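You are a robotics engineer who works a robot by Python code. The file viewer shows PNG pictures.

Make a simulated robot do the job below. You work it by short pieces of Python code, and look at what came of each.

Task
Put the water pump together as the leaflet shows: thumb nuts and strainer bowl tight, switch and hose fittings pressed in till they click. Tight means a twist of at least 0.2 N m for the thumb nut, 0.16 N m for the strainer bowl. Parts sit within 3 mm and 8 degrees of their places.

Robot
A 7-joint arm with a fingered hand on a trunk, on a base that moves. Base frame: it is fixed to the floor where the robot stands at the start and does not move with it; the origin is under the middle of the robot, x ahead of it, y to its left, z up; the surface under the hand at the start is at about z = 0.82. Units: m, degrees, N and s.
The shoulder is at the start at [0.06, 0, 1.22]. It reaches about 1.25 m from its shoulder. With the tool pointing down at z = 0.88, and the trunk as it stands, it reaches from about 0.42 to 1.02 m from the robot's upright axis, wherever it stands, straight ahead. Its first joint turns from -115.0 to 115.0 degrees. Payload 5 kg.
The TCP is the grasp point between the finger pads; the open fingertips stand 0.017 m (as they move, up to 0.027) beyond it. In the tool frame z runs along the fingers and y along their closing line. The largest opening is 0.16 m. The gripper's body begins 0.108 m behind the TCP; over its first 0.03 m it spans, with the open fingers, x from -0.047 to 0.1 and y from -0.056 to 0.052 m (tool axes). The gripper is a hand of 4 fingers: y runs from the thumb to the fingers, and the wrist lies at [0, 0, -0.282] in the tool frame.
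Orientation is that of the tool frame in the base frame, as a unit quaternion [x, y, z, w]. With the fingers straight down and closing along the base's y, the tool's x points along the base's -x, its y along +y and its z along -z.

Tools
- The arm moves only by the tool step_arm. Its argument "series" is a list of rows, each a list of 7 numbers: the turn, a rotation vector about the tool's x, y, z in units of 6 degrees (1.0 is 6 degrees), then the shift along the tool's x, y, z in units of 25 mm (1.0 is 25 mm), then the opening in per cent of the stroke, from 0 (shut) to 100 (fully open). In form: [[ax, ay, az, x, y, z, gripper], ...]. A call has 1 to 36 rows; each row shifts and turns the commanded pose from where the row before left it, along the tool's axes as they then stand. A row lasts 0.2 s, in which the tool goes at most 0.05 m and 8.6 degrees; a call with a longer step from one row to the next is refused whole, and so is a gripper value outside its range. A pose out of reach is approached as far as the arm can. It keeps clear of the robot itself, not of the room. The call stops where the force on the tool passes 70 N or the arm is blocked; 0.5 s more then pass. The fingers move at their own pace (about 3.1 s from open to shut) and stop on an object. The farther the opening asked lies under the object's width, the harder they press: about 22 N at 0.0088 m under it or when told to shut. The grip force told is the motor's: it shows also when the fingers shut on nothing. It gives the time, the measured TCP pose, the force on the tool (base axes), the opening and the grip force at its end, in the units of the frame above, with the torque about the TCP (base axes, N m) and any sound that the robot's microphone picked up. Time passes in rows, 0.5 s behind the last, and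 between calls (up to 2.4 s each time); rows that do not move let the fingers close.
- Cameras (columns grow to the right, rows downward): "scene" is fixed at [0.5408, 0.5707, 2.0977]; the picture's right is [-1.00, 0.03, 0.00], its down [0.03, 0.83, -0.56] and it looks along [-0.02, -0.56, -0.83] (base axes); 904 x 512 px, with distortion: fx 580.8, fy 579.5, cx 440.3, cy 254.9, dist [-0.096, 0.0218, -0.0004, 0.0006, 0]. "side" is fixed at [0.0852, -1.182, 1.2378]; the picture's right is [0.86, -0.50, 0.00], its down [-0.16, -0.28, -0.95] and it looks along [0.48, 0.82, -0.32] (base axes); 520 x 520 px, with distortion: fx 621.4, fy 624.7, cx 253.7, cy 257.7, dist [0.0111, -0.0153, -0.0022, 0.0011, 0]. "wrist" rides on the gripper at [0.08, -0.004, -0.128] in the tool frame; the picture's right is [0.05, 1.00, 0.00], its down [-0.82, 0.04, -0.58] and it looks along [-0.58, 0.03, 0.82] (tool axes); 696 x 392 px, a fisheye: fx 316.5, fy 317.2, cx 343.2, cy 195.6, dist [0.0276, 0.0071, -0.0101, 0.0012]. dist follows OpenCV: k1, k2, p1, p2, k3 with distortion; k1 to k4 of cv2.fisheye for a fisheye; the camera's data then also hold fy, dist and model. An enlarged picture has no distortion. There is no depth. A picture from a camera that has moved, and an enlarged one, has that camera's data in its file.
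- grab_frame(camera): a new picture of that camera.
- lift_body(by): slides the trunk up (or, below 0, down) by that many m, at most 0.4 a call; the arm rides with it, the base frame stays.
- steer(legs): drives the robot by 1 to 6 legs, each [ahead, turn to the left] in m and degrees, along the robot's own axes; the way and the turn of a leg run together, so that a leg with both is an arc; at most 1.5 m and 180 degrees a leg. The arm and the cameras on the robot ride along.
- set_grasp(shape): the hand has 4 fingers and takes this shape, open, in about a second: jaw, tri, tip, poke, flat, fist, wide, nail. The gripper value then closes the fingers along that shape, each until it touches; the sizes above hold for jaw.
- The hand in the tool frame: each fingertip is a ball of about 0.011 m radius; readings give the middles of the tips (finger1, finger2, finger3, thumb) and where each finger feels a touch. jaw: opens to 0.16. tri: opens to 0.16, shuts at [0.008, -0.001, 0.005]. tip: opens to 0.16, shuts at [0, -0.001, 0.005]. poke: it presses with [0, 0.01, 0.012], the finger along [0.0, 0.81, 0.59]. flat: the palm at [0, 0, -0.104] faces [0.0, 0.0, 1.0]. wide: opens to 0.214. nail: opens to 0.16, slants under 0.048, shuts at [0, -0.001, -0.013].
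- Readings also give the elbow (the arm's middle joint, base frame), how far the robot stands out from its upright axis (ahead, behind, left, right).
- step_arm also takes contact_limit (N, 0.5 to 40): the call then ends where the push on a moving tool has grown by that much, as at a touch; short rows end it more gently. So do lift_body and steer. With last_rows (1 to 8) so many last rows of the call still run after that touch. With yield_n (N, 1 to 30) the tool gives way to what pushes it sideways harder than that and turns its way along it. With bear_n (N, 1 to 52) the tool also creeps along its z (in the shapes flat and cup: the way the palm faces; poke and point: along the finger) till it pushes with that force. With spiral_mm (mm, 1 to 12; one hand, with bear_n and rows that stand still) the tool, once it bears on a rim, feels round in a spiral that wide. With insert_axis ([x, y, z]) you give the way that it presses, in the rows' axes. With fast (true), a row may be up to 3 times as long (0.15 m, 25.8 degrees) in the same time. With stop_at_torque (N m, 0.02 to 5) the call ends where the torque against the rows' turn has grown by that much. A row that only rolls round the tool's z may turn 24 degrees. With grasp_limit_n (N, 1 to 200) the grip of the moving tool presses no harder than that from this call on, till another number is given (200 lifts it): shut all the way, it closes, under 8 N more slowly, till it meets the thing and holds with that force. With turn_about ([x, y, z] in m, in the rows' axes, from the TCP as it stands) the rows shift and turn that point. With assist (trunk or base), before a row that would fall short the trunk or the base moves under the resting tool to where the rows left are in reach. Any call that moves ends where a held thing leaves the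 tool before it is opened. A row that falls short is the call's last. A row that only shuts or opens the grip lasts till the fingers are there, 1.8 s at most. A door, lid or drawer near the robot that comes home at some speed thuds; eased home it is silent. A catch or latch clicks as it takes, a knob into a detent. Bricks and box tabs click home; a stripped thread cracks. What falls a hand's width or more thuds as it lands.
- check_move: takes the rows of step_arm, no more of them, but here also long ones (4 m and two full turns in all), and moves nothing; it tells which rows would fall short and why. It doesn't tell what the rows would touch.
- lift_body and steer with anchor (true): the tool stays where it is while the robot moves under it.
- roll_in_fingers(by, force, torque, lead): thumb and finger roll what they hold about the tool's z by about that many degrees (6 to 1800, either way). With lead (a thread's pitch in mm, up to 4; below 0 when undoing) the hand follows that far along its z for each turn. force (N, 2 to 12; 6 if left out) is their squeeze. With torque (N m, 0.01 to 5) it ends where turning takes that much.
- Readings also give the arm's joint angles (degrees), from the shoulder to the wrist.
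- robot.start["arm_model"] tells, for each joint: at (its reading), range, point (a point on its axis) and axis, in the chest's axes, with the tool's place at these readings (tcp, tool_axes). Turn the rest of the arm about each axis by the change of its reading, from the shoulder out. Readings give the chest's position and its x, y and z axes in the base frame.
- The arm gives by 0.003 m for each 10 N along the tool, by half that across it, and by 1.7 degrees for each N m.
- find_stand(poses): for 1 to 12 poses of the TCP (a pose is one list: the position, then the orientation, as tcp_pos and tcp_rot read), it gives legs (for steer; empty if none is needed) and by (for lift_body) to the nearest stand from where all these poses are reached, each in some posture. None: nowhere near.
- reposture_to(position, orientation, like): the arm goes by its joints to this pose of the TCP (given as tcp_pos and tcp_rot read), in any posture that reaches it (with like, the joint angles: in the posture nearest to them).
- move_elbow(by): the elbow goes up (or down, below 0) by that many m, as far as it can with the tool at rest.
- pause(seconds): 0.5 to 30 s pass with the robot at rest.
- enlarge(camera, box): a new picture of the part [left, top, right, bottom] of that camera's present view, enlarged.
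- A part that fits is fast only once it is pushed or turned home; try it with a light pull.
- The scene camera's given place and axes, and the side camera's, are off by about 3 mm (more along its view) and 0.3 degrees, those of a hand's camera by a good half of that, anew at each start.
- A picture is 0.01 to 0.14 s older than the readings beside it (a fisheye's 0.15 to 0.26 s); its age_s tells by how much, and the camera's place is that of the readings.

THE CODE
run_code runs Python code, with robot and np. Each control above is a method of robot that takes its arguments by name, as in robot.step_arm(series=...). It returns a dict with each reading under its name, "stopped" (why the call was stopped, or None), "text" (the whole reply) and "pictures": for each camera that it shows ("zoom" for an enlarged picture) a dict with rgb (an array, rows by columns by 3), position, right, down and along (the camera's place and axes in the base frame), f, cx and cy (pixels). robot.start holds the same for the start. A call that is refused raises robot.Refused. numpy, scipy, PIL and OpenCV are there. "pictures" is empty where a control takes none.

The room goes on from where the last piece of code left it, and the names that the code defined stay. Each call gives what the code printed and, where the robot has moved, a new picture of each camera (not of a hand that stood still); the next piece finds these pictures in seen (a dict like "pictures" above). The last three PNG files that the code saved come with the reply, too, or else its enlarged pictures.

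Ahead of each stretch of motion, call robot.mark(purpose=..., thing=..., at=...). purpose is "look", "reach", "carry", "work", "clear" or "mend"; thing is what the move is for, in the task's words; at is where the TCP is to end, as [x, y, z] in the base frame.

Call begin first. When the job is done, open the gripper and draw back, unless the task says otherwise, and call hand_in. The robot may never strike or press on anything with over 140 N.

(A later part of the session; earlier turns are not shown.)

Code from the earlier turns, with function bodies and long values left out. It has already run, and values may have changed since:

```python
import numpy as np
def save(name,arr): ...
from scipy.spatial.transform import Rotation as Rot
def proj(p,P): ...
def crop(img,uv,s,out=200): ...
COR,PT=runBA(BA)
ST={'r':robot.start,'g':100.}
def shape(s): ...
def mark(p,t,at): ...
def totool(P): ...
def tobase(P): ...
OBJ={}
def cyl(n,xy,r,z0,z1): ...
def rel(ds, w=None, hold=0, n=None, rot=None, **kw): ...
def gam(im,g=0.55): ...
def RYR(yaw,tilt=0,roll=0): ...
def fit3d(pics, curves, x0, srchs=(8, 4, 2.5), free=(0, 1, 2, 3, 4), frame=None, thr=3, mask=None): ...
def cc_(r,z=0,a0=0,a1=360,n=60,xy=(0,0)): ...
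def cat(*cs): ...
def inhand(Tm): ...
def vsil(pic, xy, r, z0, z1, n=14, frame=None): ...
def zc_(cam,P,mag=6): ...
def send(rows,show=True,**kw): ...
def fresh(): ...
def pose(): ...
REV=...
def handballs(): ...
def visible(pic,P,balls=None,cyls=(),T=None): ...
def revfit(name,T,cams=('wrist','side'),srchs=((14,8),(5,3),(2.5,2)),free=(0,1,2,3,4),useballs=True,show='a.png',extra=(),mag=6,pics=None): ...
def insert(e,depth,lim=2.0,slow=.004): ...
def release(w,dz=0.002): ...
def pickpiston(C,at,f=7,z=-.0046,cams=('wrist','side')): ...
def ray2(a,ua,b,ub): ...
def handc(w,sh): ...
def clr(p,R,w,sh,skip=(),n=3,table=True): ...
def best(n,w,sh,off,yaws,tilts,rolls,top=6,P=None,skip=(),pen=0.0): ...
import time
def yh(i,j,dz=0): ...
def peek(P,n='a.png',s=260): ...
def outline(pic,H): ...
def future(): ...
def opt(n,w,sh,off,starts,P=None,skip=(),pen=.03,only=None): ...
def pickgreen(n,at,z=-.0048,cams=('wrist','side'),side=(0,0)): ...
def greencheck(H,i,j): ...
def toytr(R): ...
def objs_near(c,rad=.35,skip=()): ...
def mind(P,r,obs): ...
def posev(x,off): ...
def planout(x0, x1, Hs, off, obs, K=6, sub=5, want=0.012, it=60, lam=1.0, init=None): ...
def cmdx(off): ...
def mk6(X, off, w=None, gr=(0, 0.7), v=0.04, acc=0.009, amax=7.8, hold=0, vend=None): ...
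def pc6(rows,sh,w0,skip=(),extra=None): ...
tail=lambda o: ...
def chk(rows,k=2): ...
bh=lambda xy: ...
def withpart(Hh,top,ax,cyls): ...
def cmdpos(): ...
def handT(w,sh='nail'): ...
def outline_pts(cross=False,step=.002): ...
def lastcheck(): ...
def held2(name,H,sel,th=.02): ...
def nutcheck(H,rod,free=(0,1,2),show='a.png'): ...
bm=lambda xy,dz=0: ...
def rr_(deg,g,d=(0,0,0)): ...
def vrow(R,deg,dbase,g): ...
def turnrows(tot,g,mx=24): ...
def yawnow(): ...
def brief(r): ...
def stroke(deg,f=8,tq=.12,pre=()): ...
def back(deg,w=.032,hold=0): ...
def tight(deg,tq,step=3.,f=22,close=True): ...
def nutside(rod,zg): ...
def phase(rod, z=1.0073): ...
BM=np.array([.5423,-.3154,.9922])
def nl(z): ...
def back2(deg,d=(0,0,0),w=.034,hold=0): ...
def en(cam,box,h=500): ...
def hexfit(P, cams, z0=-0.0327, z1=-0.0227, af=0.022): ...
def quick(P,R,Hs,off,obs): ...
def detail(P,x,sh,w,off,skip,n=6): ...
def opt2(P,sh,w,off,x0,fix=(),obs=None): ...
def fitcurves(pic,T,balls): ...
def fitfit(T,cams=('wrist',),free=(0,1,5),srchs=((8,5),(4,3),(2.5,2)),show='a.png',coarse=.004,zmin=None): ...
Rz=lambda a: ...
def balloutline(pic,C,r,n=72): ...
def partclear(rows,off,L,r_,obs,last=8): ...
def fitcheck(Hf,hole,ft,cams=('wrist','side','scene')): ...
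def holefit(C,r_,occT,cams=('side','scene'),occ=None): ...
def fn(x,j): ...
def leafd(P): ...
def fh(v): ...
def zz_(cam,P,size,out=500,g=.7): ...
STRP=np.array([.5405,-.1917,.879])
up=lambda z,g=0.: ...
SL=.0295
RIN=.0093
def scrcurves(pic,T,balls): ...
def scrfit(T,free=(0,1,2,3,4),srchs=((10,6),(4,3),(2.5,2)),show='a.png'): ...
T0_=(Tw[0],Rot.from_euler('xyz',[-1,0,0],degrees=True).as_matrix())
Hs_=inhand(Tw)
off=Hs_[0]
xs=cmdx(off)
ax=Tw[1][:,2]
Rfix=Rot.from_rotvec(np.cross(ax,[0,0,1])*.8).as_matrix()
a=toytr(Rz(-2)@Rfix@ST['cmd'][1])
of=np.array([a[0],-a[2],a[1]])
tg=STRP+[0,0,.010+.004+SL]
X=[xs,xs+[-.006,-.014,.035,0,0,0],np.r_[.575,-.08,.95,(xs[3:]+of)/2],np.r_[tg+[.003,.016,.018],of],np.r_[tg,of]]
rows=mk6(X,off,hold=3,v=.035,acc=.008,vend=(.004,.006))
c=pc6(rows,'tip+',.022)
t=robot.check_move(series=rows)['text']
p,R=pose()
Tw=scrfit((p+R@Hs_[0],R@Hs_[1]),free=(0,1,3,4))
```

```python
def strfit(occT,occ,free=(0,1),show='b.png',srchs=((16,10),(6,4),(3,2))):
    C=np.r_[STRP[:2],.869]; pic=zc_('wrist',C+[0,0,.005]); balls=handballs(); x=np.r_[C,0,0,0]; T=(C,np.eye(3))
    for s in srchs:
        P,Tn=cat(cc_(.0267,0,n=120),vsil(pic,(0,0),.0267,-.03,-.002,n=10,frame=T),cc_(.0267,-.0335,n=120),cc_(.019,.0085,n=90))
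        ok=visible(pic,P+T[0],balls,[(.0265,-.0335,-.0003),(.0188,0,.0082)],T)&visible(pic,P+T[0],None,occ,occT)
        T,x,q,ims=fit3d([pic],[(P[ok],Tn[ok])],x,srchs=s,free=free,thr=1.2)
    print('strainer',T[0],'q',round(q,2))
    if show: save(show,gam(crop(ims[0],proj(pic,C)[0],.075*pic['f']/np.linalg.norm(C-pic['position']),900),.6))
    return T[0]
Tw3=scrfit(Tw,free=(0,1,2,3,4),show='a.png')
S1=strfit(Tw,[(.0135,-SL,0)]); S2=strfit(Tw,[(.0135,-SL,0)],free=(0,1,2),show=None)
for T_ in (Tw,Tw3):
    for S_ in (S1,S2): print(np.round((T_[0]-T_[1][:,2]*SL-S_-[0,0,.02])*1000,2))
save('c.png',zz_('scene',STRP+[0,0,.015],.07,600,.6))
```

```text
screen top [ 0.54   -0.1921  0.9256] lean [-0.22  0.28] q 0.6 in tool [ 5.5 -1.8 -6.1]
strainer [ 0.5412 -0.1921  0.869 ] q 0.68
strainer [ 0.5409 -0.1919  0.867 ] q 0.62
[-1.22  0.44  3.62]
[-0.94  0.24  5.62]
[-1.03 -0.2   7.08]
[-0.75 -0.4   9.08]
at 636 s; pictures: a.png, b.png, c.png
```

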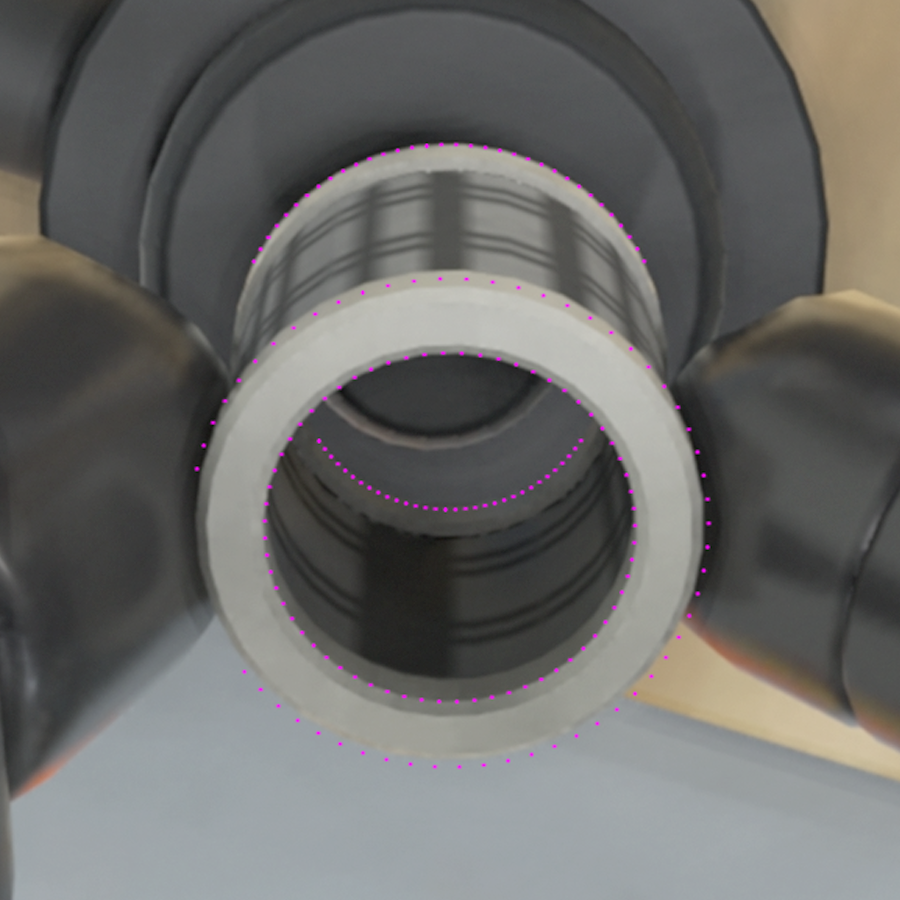

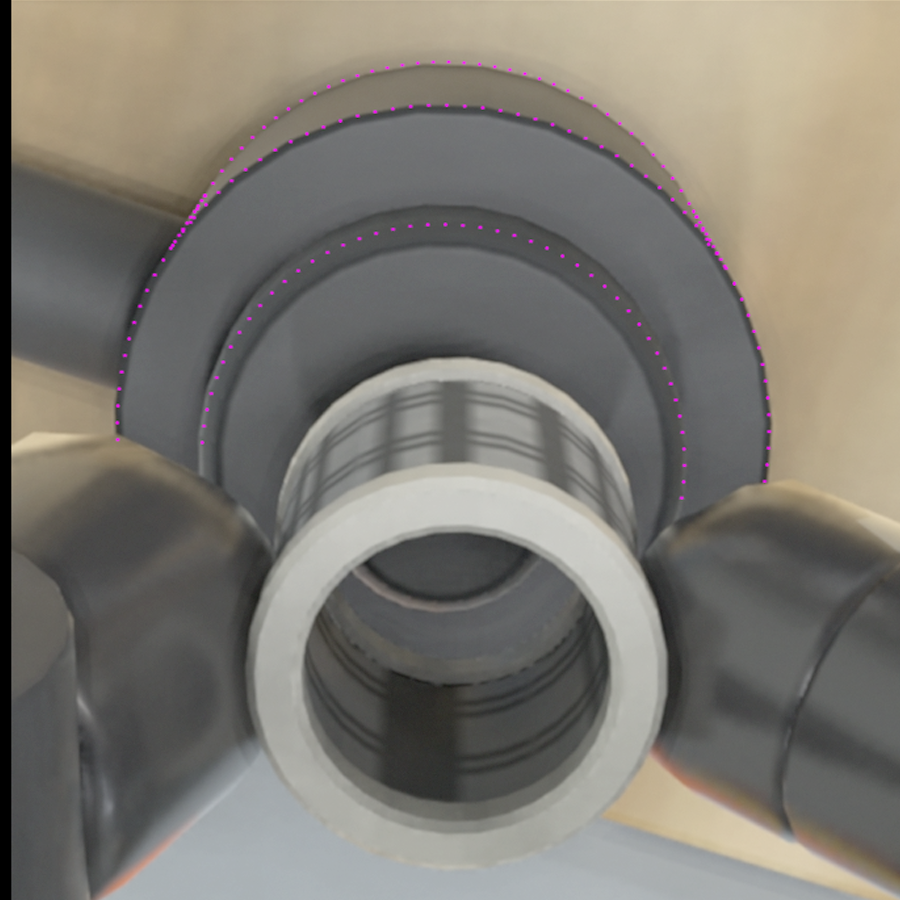

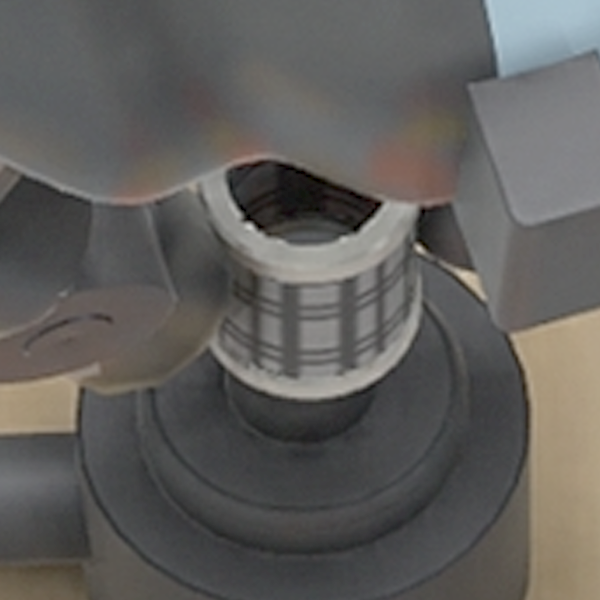

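```python
r=rel([((.0009,0,-.0012),2),((0,0,-.0165),10)],hold=1,contact_limit=2)
p,R=pose(); Tw=scrfit((p+R@Hs_[0],R@Hs_[1]),free=(0,1,3,4),show='a.png')
Tsc=revfit('screen',(STRP+[0,0,SL],np.eye(3)),cams=('scene',),srchs=((8,6),(3,2),(2,2)),free=(0,2),show='b.png')
save('c.png',np.hstack([zz_('scene',STRP+[0,0,.012],.07,600,.6),zz_('side',STRP+[0,0,.005],.07,600,.6)]))
```

```text
t 638.7 p [ 0.5378 -0.1884  0.9039] ypr [106.33  11.66   0.46] F [0.4, -0.2, 1.1] T [-0.02, 0.0, -0.06] w 0.0218 ff 5.5 stop stopped in row 13: the force on the tool changed by as much as was asked; the commanded pose now lies on the row's line, as far along as the tool got
    fingertips: [[0.0295, 0.1011, 0.0033], [0.0, 0.019, 0.0053], [-0.03, 0.1, 0.0025], [-0.0001, -0.0234, 0.0039]]
    touch: [-, [0.0016, 0.0104, 0.0065], -, [0.0004, -0.0143, 0.004]]
    joint angles: [29.7, 35.1, 15.7, 130.0, -64.2, 21.2, -151.9]
    joints allow a turn about the tool's z of: [360.0, -30.0]
    stopped in row 13: the force on the tool changed by as much as was asked; the commanded pose now lies on the row's line, as far along as the tool got
    meas-cmd mm [-0.8  0.4  0. ] cmd ypr [106.13  11.62   0.7 ]
screen top [ 0.5406 -0.1912  0.9075] lean [ 0.38 -0.86] q 0.48 in tool [ 4.1 -1.9 -2.9]
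screen top [ 0.5398 -0.1917  0.9061] lean xy deg [0. 0.] q 0.68 views 1 in tool [ 4.1 -1.  -1.4]
at 639 s; pictures: scene, wrist, side, a.png, b.png, c.png
```

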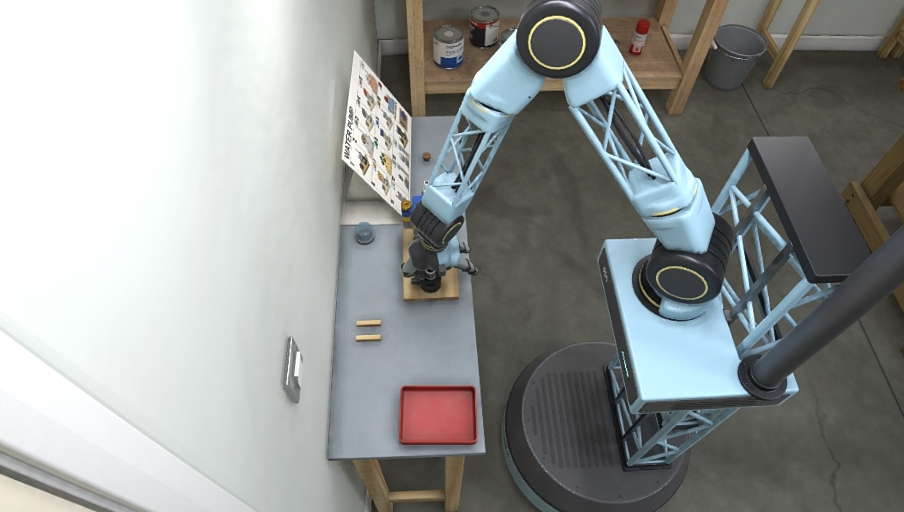

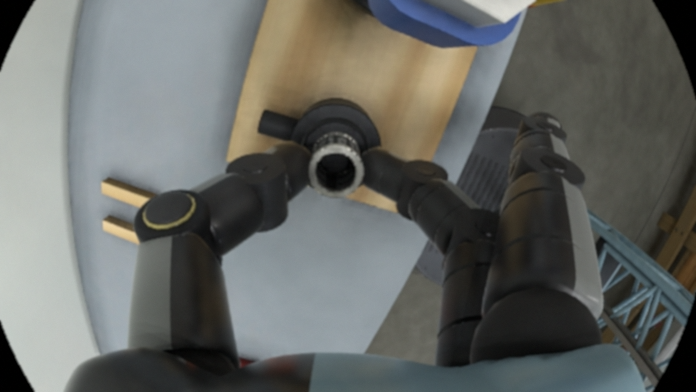

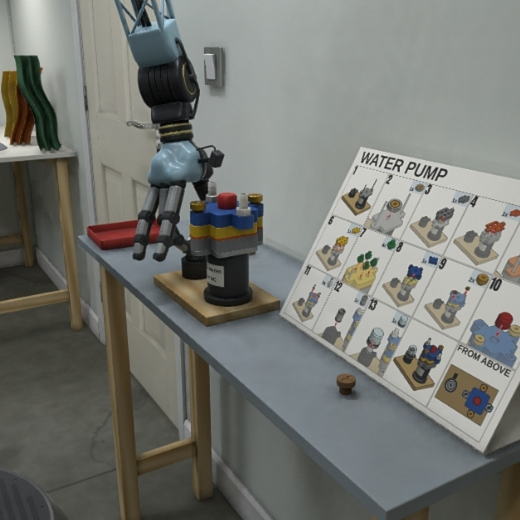

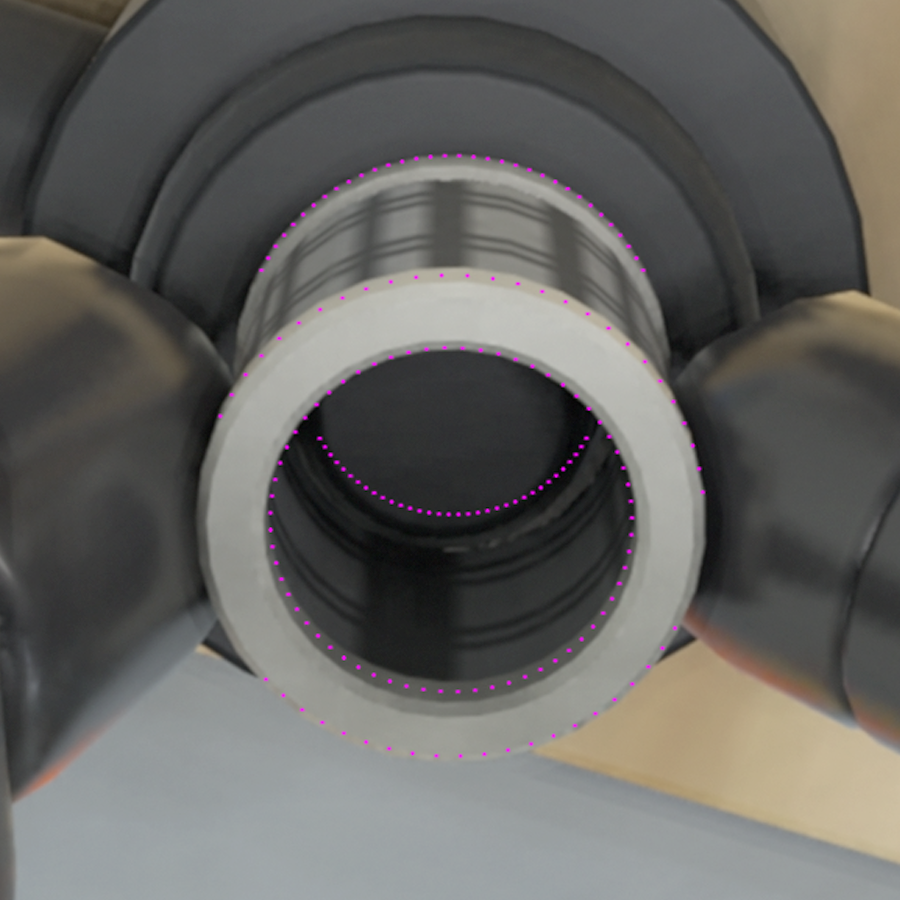

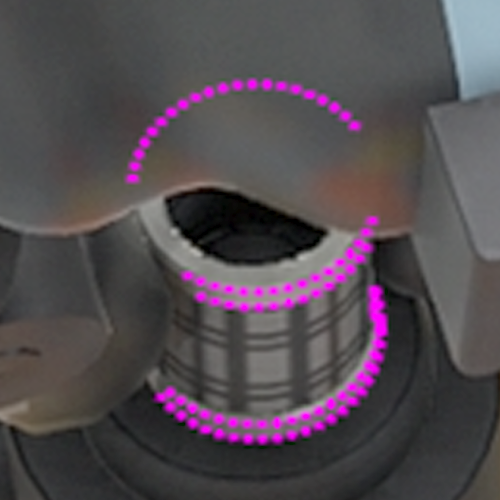

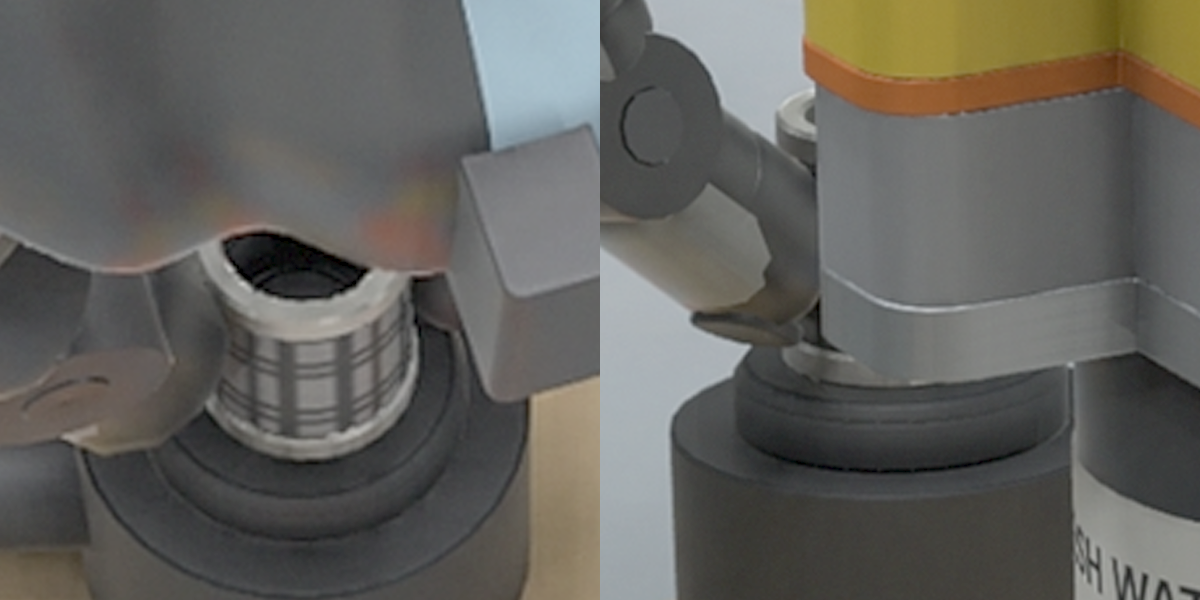

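```python
OBJ['screen']=[]; cyl('screen',STRP,.013,.879,.9085)
REV['bowl']=[(.0220,-.001,0),(.0236,-.0305,-.002),(.0260,-.0405,-.0305)]
TBw=revfit('bowl',(PT['bowl'],np.eye(3)),cams=('scene',),srchs=((6,4),(3,2),(2,2)),free=(0,1),show='a.png',useballs=False)
obW=objs_near(PT['bowl'],skip=['bowl']); OFFJ=(0,-.001,.005); PGW=np.r_[PT['bowl'][:2],.848]
Hs=handc(.057,'jaw'); t0=time.time()
for ro in (0,-6,6,-12,12,-18,18):
    out=[(quick(PGW,RYR(y,t,ro),Hs,OFFJ,obW),y,t,ro) for y in range(-180,180,10) for t in range(-50,51,10)]
    out.sort(reverse=True); res=[]
    for o in out[:3]:
        x=opt2(PGW,'jaw',.057,OFFJ,o[1:],fix=(2,),obs=obW); res.append((round(quick(PGW,RYR(*x),Hs,OFFJ,obW)*1000,1),x.tolist()))
    print(ro,res)
print(time.time()-t0)
```

```text
bowl top [ 0.7141 -0.3563  0.86  ] lean xy deg [0. 0.] q 0.76 views 1 in tool [ 197.4 -122.7   84.6]
0 [(np.float64(1.2), [-55.2, 30.9, 0.0]), (np.float64(0.5), [115.6, -32.6, 0.0]), (np.float64(0.5), [115.6, -32.6, 0.0])]
-6 [(np.float64(-1.2), [109.3, -27.2, -6.0]), (np.float64(-1.4), [-48.4, 27.8, -6.0]), (np.float64(0.9), [-20.2, 3.6, -6.0])]
6 [(np.float64(3.1), [120.9, -36.4, 6.0]), (np.float64(4.4), [-63.1, 33.1, 6.0]), (np.float64(1.1), [129.0, -17.5, 6.0])]
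-12 [(np.float64(4.8), [8.3, 0.8, -12.0]), (np.float64(3.3), [9.2, 9.9, -12.0]), (np.float64(5.3), [44.1, -5.7, -12.0])]
12 [(np.float64(7.6), [-76.2, 36.0, 12.0]), (np.float64(7.6), [-76.2, 36.0, 12.0]), (np.float64(6.6), [125.4, -38.7, 12.0])]
-18 [(np.float64(4.3), [30.0, 0.0, -18.0]), (np.float64(4.3), [20.0, 0.0, -18.0]), (np.float64(4.3), [37.2, 0.0, -18.0])]
18 [(np.float64(3.9), [-95.6, 10.4, 18.0]), (np.float64(3.9), [149.0, -24.2, 18.0]), (np.float64(3.9), [149.1, -24.2, 18.0])]
15.44387674331665
at 639 s; pictures: a.png
```

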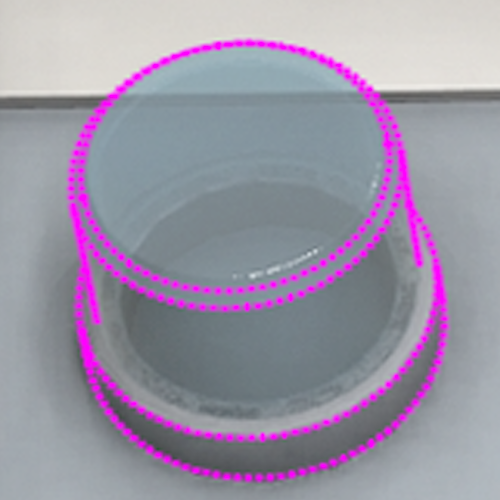

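```python
for x in ((-55.2,30.9,0),(115.6,-32.6,0),(-63,33,6),(8.3,.8,-12),(44,-5.7,-12),(-76,36,12),(125.4,-38.7,12),(30,0,-16),(20,0,-16),(-95.6,10.4,18)):
    print(x,detail(PGW,x,'jaw',.057,OFFJ,['bowl'],5))
print()
for ro in (-12,-14,-16,-18):
  for y0 in (10,45):
    P_=PGW+[0,0,.003]
    x=opt2(P_,'jaw',.055,OFFJ,(y0,0,ro),fix=(2,),obs=[o for o in obW]); print(x,detail(P_,x,'jaw',.055,OFFJ,['bowl'],4))
```

```text
(-55.2, 30.9, 0) [(1.2, 'table', (30, 38, 6)), (1.3, 'wall', (-34, 65, -56)), (1.4, 'blue', (28, -36, -150)), (2.1, 'yellow', (28, -36, -150)), (4.7, 'orange', (28, -36, -150))]
(115.6, -32.6, 0) [(0.5, 'table', (-30, 38, 6)), (0.6, 'wall', (4, -71, -57)), (0.7, 'leaf', (34, 65, -56)), (19.8, 'foot', (0, 38, 6)), (19.9, 'grey', (-28, 32, -125))]
(-63, 33, 6) [(4.4, 'blue', (0, -36, -150)), (4.4, 'wall', (-34, 65, -56)), (4.5, 'table', (30, 38, 6)), (4.9, 'yellow', (0, -36, -150)), (6.1, 'grey', (28, -36, -125))]
(8.3, 0.8, -12) [(4.8, 'blue', (86, -4, -135)), (4.8, 'leaf', (28, -36, -125)), (4.9, 'wall', (-58, -8, -130)), (7.5, 'yellow', (86, -4, -135)), (7.9, 'table', (30, 38, 6))]
(44, -5.7, -12) [(5.3, 'leaf', (28, -36, -125)), (5.4, 'table', (-30, 38, 6)), (5.5, 'wall', (-4, -71, -57)), (21.7, 'foot', (0, -42, 4)), (31.0, 'flange', (30, 55, -76))]
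(-76, 36, 12) [(7.5, 'blue', (-28, -36, -150)), (7.7, 'table', (30, 38, 6)), (7.7, 'wall', (-34, 65, -56)), (8.8, 'yellow', (-28, -36, -150)), (11.1, 'nutF', (-28, -36, -150))]
(125.4, -38.7, 12) [(6.6, 'table', (-30, 38, 6)), (6.7, 'leaf', (34, 65, -56)), (6.9, 'wall', (4, -71, -57)), (20.7, 'flange', (-30, 45, -95)), (20.9, 'grey', (-28, 32, -125))]
(30, 0, -16) [(4.2, 'leaf', (28, -36, -125)), (5.7, 'table', (0, 38, 6)), (22.2, 'wall', (-58, -8, -130)), (23.4, 'foot', (0, -42, 4)), (24.4, 'blue', (28, 32, -150))]
(20, 0, -16) [(5.7, 'table', (0, 38, 6)), (8.8, 'leaf', (28, -36, -125)), (10.2, 'blue', (86, -4, -135)), (11.4, 'yellow', (86, -4, -135)), (13.2, 'wall', (-58, -8, -130))]
(-95.6, 10.4, 18) [(3.9, 'table', (0, -42, 4)), (4.0, 'leaf', (-58, 8, -130)), (4.0, 'wall', (34, 65, -56)), (8.5, 'blue', (0, -36, -150)), (10.2, 'nutF', (0, -36, -150))]

[  8.3   0.7 -12. ] [(4.7, 'wall', (-58, -8, -130)), (4.8, 'leaf', (28, -36, -125)), (5.0, 'blue', (86, -4, -135)), (9.3, 'yellow', (86, -4, -135))]
[ 40.2  -7.  -12. ] [(6.9, 'wall', (-28, -36, -125)), (7.1, 'leaf', (28, -36, -125)), (7.9, 'table', (-30, 38, 6)), (24.2, 'foot', (0, -40, 4))]
[ 14.   -0.1 -14. ] [(7.1, 'wall', (-58, -8, -130)), (7.2, 'leaf', (28, -36, -125)), (7.5, 'blue', (86, -4, -135)), (10.2, 'table', (-30, 38, 6))]
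[ 29.   -5.2 -14. ] [(7.6, 'leaf', (28, -36, -125)), (7.6, 'table', (-30, 38, 6)), (7.8, 'wall', (-58, -8, -130)), (24.8, 'foot', (0, -40, 4))]
[ 19.5   0.  -16. ] [(8.9, 'table', (0, 38, 6)), (9.0, 'leaf', (28, -36, -125)), (9.6, 'blue', (86, -4, -135)), (12.2, 'yellow', (86, -4, -135))]
[ 43.8  -4.6 -16. ] [(6.6, 'table', (-30, 38, 6)), (6.8, 'leaf', (28, -36, -125)), (10.5, 'wall', (-4, -71, -57)), (22.7, 'nutF', (28, 32, -150))]
[ 28.   0. -18.] [(7.7, 'table', (0, 38, 6)), (9.2, 'leaf', (28, -36, -125)), (17.4, 'blue', (86, -4, -135)), (18.4, 'yellow', (86, -4, -135))]
[ 27.9   0.  -18. ] [(7.7, 'table', (0, 38, 6)), (9.3, 'leaf', (28, -36, -125)), (17.2, 'blue', (86, -4, -135)), (18.2, 'yellow', (86, -4, -135))]
at 639 s; pictures: none, as the robot has not moved
```

```python
obS=objs_near(STRP,skip=['screen','strainer']); obS=[o for o in obS if o[0]!='bowl']
def ranges(t,ro,zg,sh='jaw',w=.056,thr=.006):
    Hs=handc(w,sh); ys=np.arange(-200,161,5); d=np.array([quick(np.r_[STRP[:2],zg],RYR(y,t,ro),Hs,OFFJ,obS) for y in ys]); ok=d>thr; out=[]; i=0
    while i<len(ys):
        if ok[i]:
            j=i
            while j+1<len(ys) and ok[j+1]: j+=1
            out.append((int(ys[i]),int(ys[j]),round(d[i:j+1].max()*1000))); i=j+1
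        else: i+=1
    return out
for t,ro in ((0,0),(0,-16),(0,-10),(0,10),(-10,0),(-15,0),(-20,0),(15,0),(20,0),(-15,-8),(-15,8),(15,-8),(15,8),(-30,0),(30,0)):
    print(t,ro,ranges(t,ro,.898))
```

```text
0 0 [(-65, -65, 8), (65, 70, 8), (110, 115, 10)]
0 -16 [(-95, -40, 22), (40, 95, 23)]
0 -10 [(-85, -40, 15), (40, 85, 15)]
0 10 [(-110, -90, 13), (90, 110, 14)]
-10 0 [(25, 130, 24)]
-15 0 [(20, 135, 31)]
-20 0 [(15, 140, 38)]
15 0 [(-135, -20, 38)]
20 0 [(-140, -15, 41)]
-15 -8 [(25, 135, 38)]
-15 8 [(30, 130, 32)]
15 -8 [(-135, -25, 38)]
15 8 [(-130, -25, 40)]
-30 0 [(15, 150, 36)]
30 0 [(-150, -15, 36)]
at 639 s; pictures: none, as the robot has not moved
```

```python
p,R=pose(); print(detail(p,toytr(R)[[0,2,1]]*[1,-1,1],'jaw',.16,(0,0,0),['screen'],4),detail(p,toytr(R)[[0,2,1]]*[1,-1,1],'jaw',.09,(0,0,.01),['screen'],4))
mark('clear','strainer screen',p+[0,0,.03])
r=shape('jaw')
ST['cmd']=(cmdpos(),ST['cmd'][1])
fresh()
save('c.png',np.hstack([zz_('scene',STRP+[0,0,.012],.07,500,.6),zz_('side',STRP+[0,0,.012],.07,500,.6),zz_('wrist',STRP+[0,0,.012],.07,500,.6)]))
```

```text
[(17.5, 'fitB', (86, -4, -135)), (38.9, 'blue', (30, 48, -97)), (44.4, 'yellow', (34, 73, -61)), (44.9, 'strainer', (0, -93, 4))] [(26.5, 'fitB', (86, -4, -135)), (35.3, 'strainer', (0, -58, 4)), (37.8, 'grey', (34, 68, -18)), (38.6, 'flange', (34, 68, -18))]
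t 639.6 p [ 0.5379 -0.1885  0.9035] ypr [106.34  11.65   0.46] F [-0.7, 0.0, -0.1] T [0.01, 0.02, -0.02] w 0.1595 ff 0.0 stop None
    fingertips: [[0.0305, 0.0873, 0.0105], [0.0004, 0.081, 0.0091], [-0.0301, 0.0915, 0.0062], [0.0004, -0.0889, 0.0062]]
    joint angles: [29.7, 35.1, 15.7, 130.0, -64.2, 21.1, -151.8]
at 640 s; pictures: scene, wrist, side, c.png
```

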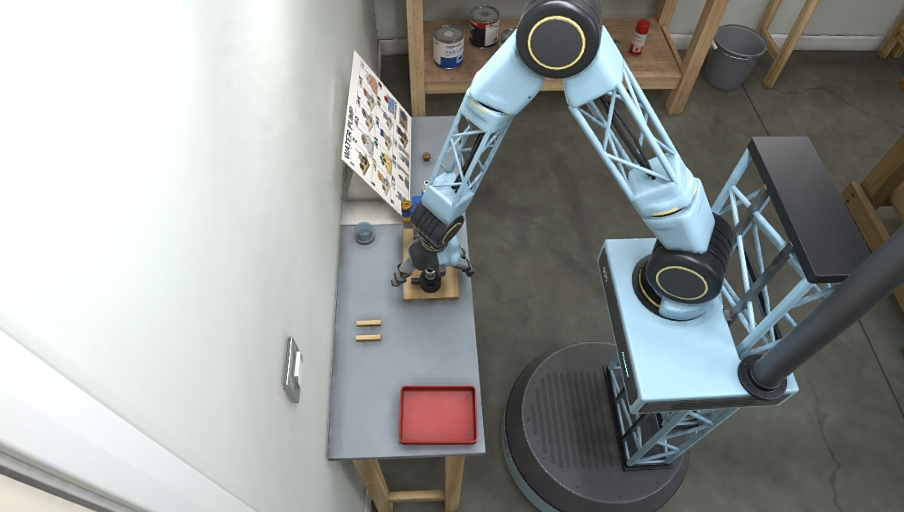

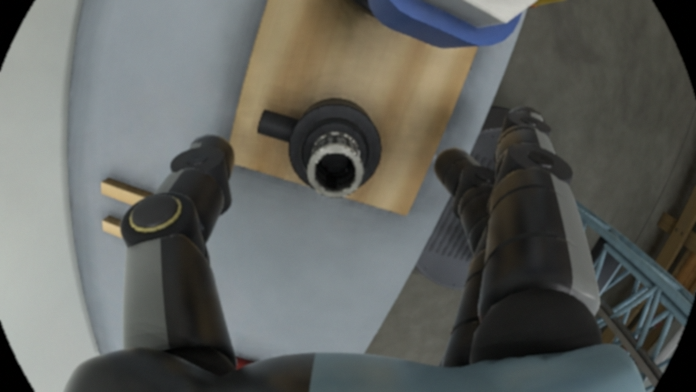

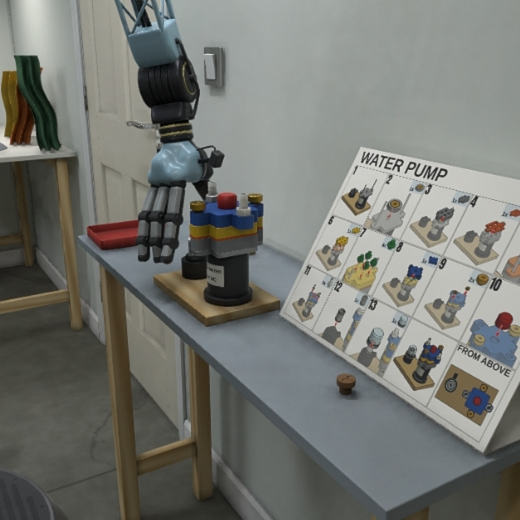

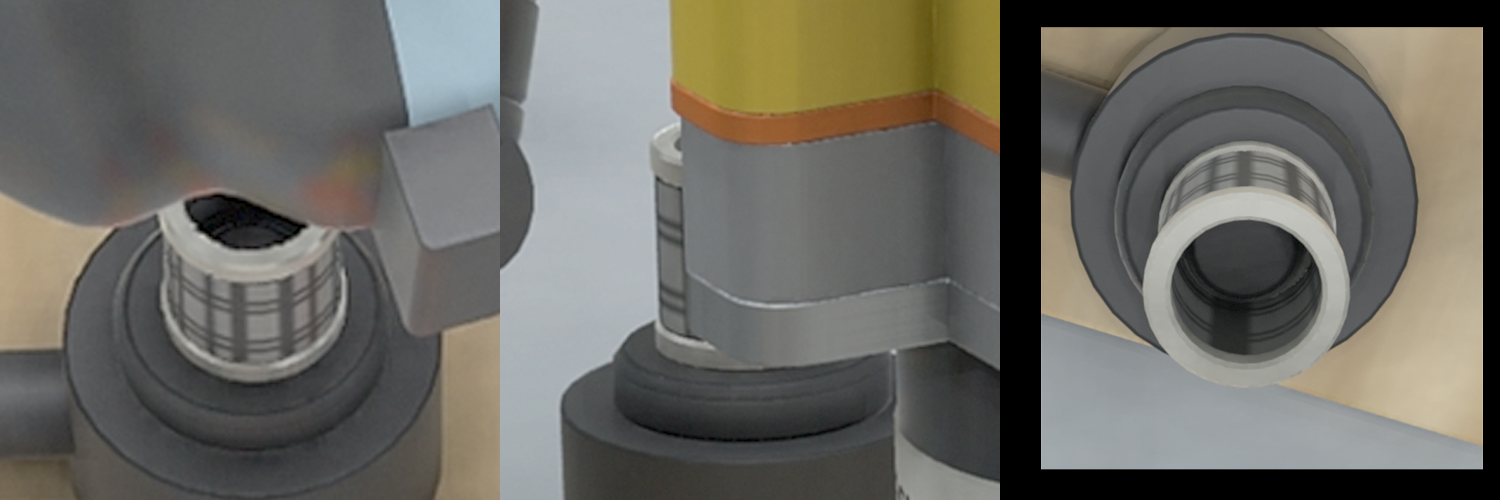

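```python
PW=np.array([.7141,-.3563,.860]); OBJ['bowl']=[]; cyl('bowl',PW,.0236,.8195,.860); cyl('bowl',PW,.026,.8195,.8295)
obW=objs_near(PW,skip=['bowl']); obW2=objs_near(PW)
PGW=np.r_[PW[:2],.8475]; Hs=handc(.062,'jaw')
for ro in (-14,-15,-16):
    x=opt2(PGW,'jaw',.062,OFFJ,(16,0,ro),fix=(1,2),obs=obW); print(x,detail(PGW,x,'jaw',.062,OFFJ,[],7))
xg=np.r_[PGW,16.5,0,-15]; Rg=RYR(*xg[3:])
for s in (0,.01,.02,.03,.04,.06,.08):
    P_=PGW-Rg[:,2]*s; print(s,detail(P_,xg[3:],'jaw',.062,OFFJ,[],5))
```

```text
[ 16.   0. -14.] [(4.9, 'bowl', (0, -44, 4)), (5.9, 'table', (0, 41, 6)), (6.1, 'leaf', (28, -36, -125)), (8.7, 'wall', (-58, -8, -130)), (9.8, 'blue', (86, -4, -135)), (11.4, 'yellow', (86, -4, -135)), (15.4, 'nutF', (86, -4, -135))]
[ 16.   0. -15.] [(4.6, 'bowl', (0, 41, 6)), (5.2, 'table', (0, 41, 6)), (7.5, 'blue', (86, -4, -135)), (8.3, 'leaf', (28, -36, -125)), (9.2, 'yellow', (86, -4, -135)), (9.3, 'wall', (-58, -8, -130)), (13.5, 'nutF', (86, -4, -135))]
[ 16.   0. -16.] [(4.1, 'bowl', (0, 41, 6)), (4.5, 'table', (0, 41, 6)), (5.4, 'blue', (86, -4, -135)), (7.1, 'yellow', (86, -4, -135)), (9.9, 'wall', (-58, -8, -130)), (10.6, 'leaf', (28, -36, -125)), (11.6, 'nutF', (86, -4, -135))]
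0 [(4.6, 'bowl', (0, 41, 6)), (5.2, 'table', (0, 41, 6)), (8.1, 'blue', (86, -4, -135)), (8.1, 'leaf', (28, -36, -125)), (9.7, 'wall', (-58, -8, -130))]
0.01 [(4.7, 'bowl', (0, -44, 4)), (5.7, 'blue', (86, -4, -135)), (10.4, 'nutF', (86, -4, -135)), (10.4, 'wall', (-58, -8, -130)), (10.7, 'leaf', (28, -36, -125))]
0.02 [(5.8, 'blue', (86, -4, -135)), (8.1, 'nutF', (86, -4, -135)), (9.7, 'bowl', (0, -44, 4)), (11.1, 'wall', (-58, -8, -130)), (14.1, 'leaf', (28, -36, -125))]
0.03 [(6.4, 'nutF', (86, -4, -135)), (9.8, 'blue', (86, -4, -135)), (11.8, 'wall', (-58, -8, -130)), (13.9, 'bowl', (0, 41, 6)), (16.8, 'leaf', (0, -56, -86))]
0.04 [(8.2, 'nutF', (86, -4, -135)), (12.5, 'wall', (-58, -8, -130)), (13.8, 'leaf', (0, -56, -86)), (16.3, 'blue', (86, -4, -135)), (18.7, 'rodF', (86, -4, -135))]
0.06 [(8.4, 'leaf', (0, -62, -77)), (14.0, 'wall', (-58, -8, -130)), (20.3, 'nutF', (86, -4, -135)), (28.8, 'rodF', (86, -4, -135)), (32.8, 'blue', (86, -4, -135))]
0.08 [(-0.0, 'leaf', (4, -73, -58)), (15.4, 'wall', (-58, -8, -130)), (37.1, 'nutF', (86, -4, -135)), (43.0, 'grey', (34, 54, -18)), (43.9, 'rodF', (86, -4, -135))]
at 640 s; pictures: none, as the robot has not moved
```

```python
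xg=np.r_[PGW,17,0,-15]
xm=np.array([.665,-.245,.945,50,-3,-12])
init=np.array([xg,xg+[-.001,.004,.016,3,0,-1],xg+[-.005,.012,.034,8,0,-2],xg+[-.012,.03,.055,14,-1,-2],xg+[-.022,.055,.073,20,-1,-1],xg+[-.035,.083,.087,27,-2,1],xm])
obN=[o for o in obW2 if o[0] in('bowl','wall','blue','yellow','nutF','grey','flange','foot','motor','base','orange','red','fitB')]
t0=time.time(); Xo,To=planout(xg,xm,Hs,OFFJ,obN,K=6,init=init,want=.014,it=20,lam=1.5); print(time.time()-t0); print(np.round(Xo,4))
for x_ in To[:16]: print(np.round(x_,4),detail(x_[:3],x_[3:],'jaw',.062,OFFJ,[],4))
```

```text
11.996116161346436
[[  0.7141  -0.3563   0.8475  17.       0.     -15.    ]
 [  0.7129  -0.3493   0.8778  22.2197  -0.1588 -15.1936]
 [  0.71    -0.3449   0.8765  26.4178  -0.2701 -15.6682]
 [  0.7028  -0.3275   0.9053  31.5747  -1.068  -16.7197]
 [  0.6919  -0.301    0.9198  36.8837  -0.998  -16.0548]
 [  0.6791  -0.2734   0.9346  44.0072  -1.9979 -13.9952]
 [  0.665   -0.245    0.945   50.      -3.     -12.    ]]
[  0.7141  -0.3563   0.8475  17.       0.     -15.    ] [(4.6, 'bowl', (0, 41, 6)), (5.2, 'table', (0, 41, 6)), (7.9, 'leaf', (28, -36, -125)), (8.7, 'blue', (86, -4, -135))]
[  0.7138  -0.3537   0.8606  18.269   -0.1147 -15.0717] [(6.8, 'bowl', (0, -44, 4)), (8.3, 'blue', (86, -4, -135)), (10.4, 'leaf', (28, -36, -125)), (11.1, 'wall', (-58, -8, -130))]
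[  0.7136  -0.3518   0.8695  19.4016  -0.1748 -15.1177] [(10.1, 'bowl', (0, 41, 6)), (10.9, 'blue', (86, -4, -135)), (12.1, 'wall', (-58, -8, -130)), (12.3, 'nutF', (86, -4, -135))]
[  0.7134  -0.3506   0.8748  20.4216  -0.1933 -15.1472] [(11.5, 'bowl', (0, 41, 6)), (12.6, 'nutF', (86, -4, -135)), (13.1, 'wall', (-58, -8, -130)), (13.8, 'blue', (86, -4, -135))]
[  0.7132  -0.3498   0.8773  21.3531  -0.1836 -15.1694] [(12.7, 'bowl', (0, 41, 6)), (13.3, 'nutF', (86, -4, -135)), (14.1, 'wall', (-58, -8, -130)), (15.1, 'leaf', (28, -36, -125))]
[  0.7129  -0.3493   0.8778  22.2197  -0.1588 -15.1936] [(13.4, 'bowl', (0, 41, 6)), (13.8, 'nutF', (86, -4, -135)), (15.2, 'wall', (-58, -8, -130)), (15.4, 'leaf', (28, -36, -125))]
[  0.7126  -0.3489   0.877   23.0455  -0.132  -15.2291] [(13.7, 'bowl', (0, 41, 6)), (14.1, 'nutF', (86, -4, -135)), (15.5, 'leaf', (28, -36, -125)), (16.2, 'blue', (86, -4, -135))]
[  0.7121  -0.3484   0.8757  23.8543  -0.1166 -15.285 ] [(14.0, 'bowl', (0, 41, 6)), (14.2, 'nutF', (86, -4, -135)), (15.6, 'leaf', (28, -36, -125)), (15.7, 'blue', (86, -4, -135))]
[  0.7116  -0.3477   0.8747  24.6701  -0.1257 -15.3707] [(14.0, 'nutF', (86, -4, -135)), (14.7, 'bowl', (0, 41, 6)), (15.2, 'blue', (86, -4, -135)), (16.0, 'leaf', (28, -36, -125))]
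[  0.7109  -0.3466   0.8747  25.5166  -0.1725 -15.4954] [(13.6, 'nutF', (86, -4, -135)), (14.9, 'blue', (86, -4, -135)), (15.2, 'bowl', (0, -44, 4)), (17.2, 'leaf', (28, -36, -125))]
[  0.71    -0.3449   0.8765  26.4178  -0.2701 -15.6682] [(12.9, 'nutF', (86, -4, -135)), (15.1, 'blue', (86, -4, -135)), (16.6, 'bowl', (0, -44, 4)), (19.3, 'leaf', (28, -36, -125))]
[  0.7089  -0.3426   0.8805  27.3895  -0.4246 -15.8917] [(12.2, 'nutF', (86, -4, -135)), (16.6, 'blue', (86, -4, -135)), (20.3, 'bowl', (0, -44, 4)), (22.7, 'leaf', (28, -36, -125))]
[  0.7077  -0.3397   0.8862  28.4154  -0.6124 -16.1406] [(12.4, 'nutF', (86, -4, -135)), (19.4, 'blue', (86, -4, -135)), (23.0, 'rodF', (86, -4, -135)), (23.1, 'leaf', (0, -56, -86))]
[  0.7062  -0.3361   0.8928  29.4712  -0.8027 -16.383 ] [(14.1, 'nutF', (86, -4, -135)), (23.1, 'leaf', (0, -62, -77)), (23.5, 'blue', (86, -4, -135)), (24.2, 'rodF', (86, -4, -135))]
[  0.7046  -0.3321   0.8994  30.5324  -0.9648 -16.5867] [(17.0, 'nutF', (86, -4, -135)), (22.1, 'leaf', (4, -73, -58)), (25.1, 'grey', (34, 66, -57)), (26.3, 'rodF', (86, -4, -135))]
[  0.7028  -0.3275   0.9053  31.5747  -1.068  -16.7197] [(20.3, 'nutF', (86, -4, -135)), (21.6, 'leaf', (4, -73, -58)), (25.4, 'grey', (34, 66, -57)), (25.8, 'orange', (34, 66, -57))]
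at 640 s; pictures: none, as the robot has not moved
```

```python
xs=cmdx(OFFJ); print(xs)
xh=np.array([.7132,-.3498,.8773,21.5,0,-15.2])
X=[xs,[.548,-.185,.932,100,-10.5,0],[.615,-.195,.955,72,-6,-6],xm,[.692,-.301,.921,37,-1,-16],[.704,-.331,.902,30.5,-1,-16.5],[.7105,-.3445,.885,25,-.3,-15.6],xh]
rows=mk6(X,OFFJ,w=.062,gr=(0,.35),hold=3,v=.028,acc=.006,vend=(.008,.02)); c=pc6(rows,'jaw',.16); print(len(rows),c)
t=robot.check_move(series=rows)['text']; print(t[:200])
assert 'every row' in t and c[0][0]>10
mark('reach','strainer bowl',posev(xg,OFFJ)[0])
r=send(rows)
Tw=revfit('bowl',(PW,np.eye(3)),cams=('wrist',),srchs=((16,10),(6,4),(2.5,2)),free=(0,1),show='a.png',mag=5)
print(Tw[0]-PW)
```

```text
[  0.5398  -0.1888   0.8974 105.9903 -11.6164   0.6896]
22 [(12.7, 'bowl', 18), (13.3, 'nutF', 18), (14.6, 'wall', 18), (15.1, 'leaflet', 18), (15.5, 'blue', 18), (18.9, 'fitB', 0)]
every row is in reach
fingertips at the last pose, as now bent (base frame): [[0.655, -0.283, 0.85], [0.685, -0.277, 0.853], [0.709, -0.256, 0.853], [0.745, -0.429, 0.901]]
t 644.1 p [ 0.7113 -0.3484  0.8837] ypr [ 21.88  -0.17 -15.43] F [-0.3, -0.2, -0.6] T [0.01, -0.01, 0.0] w 0.0624 ff 0.1 stop None
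    mean force: [0.21, -0.24, 0.01]
    fingertips: [[0.0299, 0.0408, 0.0062], [-0.0002, 0.0417, 0.0062], [-0.0294, 0.0409, 0.0063], [-0.0003, -0.0441, 0.004]]
    joint angles: [26.8, 48.2, 3.6, 99.6, -33.4, 24.4, -106.8]
    joints allow a turn about the tool's z of: [360.0, -90.0]
    meas-cmd mm [-1.  -0.7  1.8] cmd ypr [ 21.5   0.  -15.2]
bowl top [ 0.7148 -0.356   0.86  ] lean xy deg [0. 0.] q 0.62 views 1 in tool [-0.3 -1.7 25.1]
[0.0007 0.0003 0.    ]
at 644 s; pictures: scene, wrist, side, a.png
```

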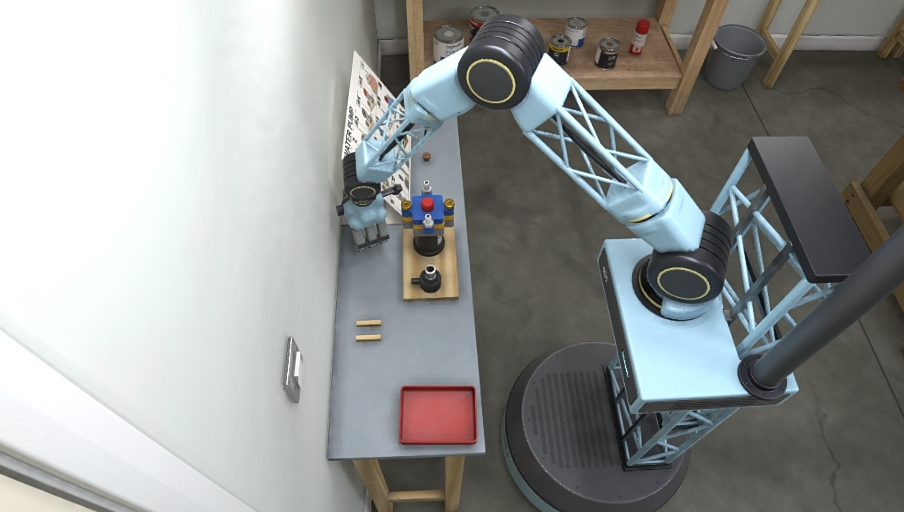

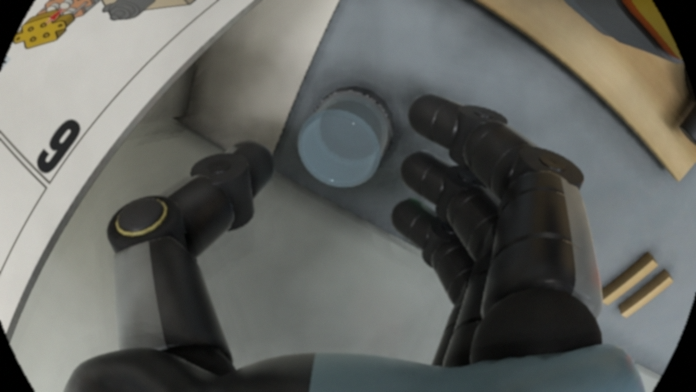

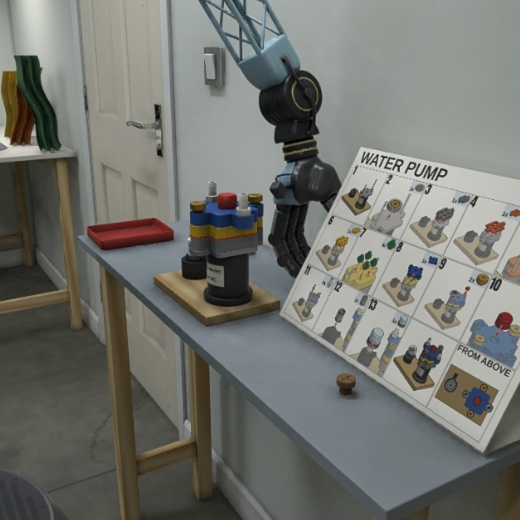

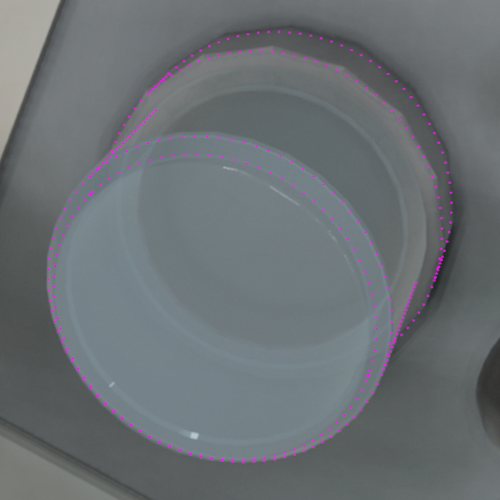

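```python
xs=cmdx(OFFJ); corr=np.array([.0010,.0008,0,0,0,0])
X=[xs,np.array([.7138,-.3537,.8606,18.6,0,-15.05])+corr,xg+corr]
rows=mk6(X,OFFJ,hold=3,v=.008,acc=.003); print(len(rows),pc6(rows,'jaw',.062))
r=send(rows,contact_limit=3)
Tw=revfit('bowl',(PW,np.eye(3)),cams=('wrist',),srchs=((16,10),(6,4),(2.5,2)),free=(0,1),show=None,mag=5)
Tw2=revfit('bowl',Tw,cams=('wrist',),srchs=((6,4),(2.5,2)),free=(0,1,2),show='a.png',mag=5)
print('grip centre in tool',totool(Tw[0]-[0,0,.0125])*1000,totool(Tw2[0]-[0,0,.0125])*1000)
```

```text
9 [(3.9, 'bowl', 4), (5.2, 'table', 5), (8.4, 'blue', 3), (8.7, 'leaflet', 5), (9.0, 'wall', 5), (12.8, 'nutF', 1)]
t 646.3 p [ 0.7139 -0.3521  0.8542] ypr [ 17.27  -0.06 -15.42] F [-0.1, 0.1, 0.5] T [-0.02, 0.02, -0.01] w 0.0624 ff 0.2 stop None
    mean force: [0.13, 0.09, 0.44]
    fingertips: [[0.0299, 0.0408, 0.0062], [-0.0002, 0.0417, 0.0062], [-0.0294, 0.0409, 0.0063], [-0.0003, -0.0441, 0.004]]
    joint angles: [25.3, 51.4, 1.7, 97.4, -32.4, 24.2, -102.7]
    joints allow a turn about the tool's z of: [350.0, -90.0]
    meas-cmd mm [-0.6  1.2  2.2] cmd ypr [ 17.   0. -15.]
bowl top [ 0.7142 -0.3547  0.86  ] lean xy deg [0. 0.] q 0.58 views 1 in tool [ 0.5 -4.  -4.9]
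bowl top [ 0.7135 -0.3548  0.8611] lean xy deg [0. 0.] q 0.66 views 1 in tool [ 1.1 -4.2 -5.9]
grip centre in tool [ 0.4684 -0.65    7.1586] [ 1.1404 -0.8468  6.1203]
at 646 s; pictures: scene, wrist, side, a.png
```

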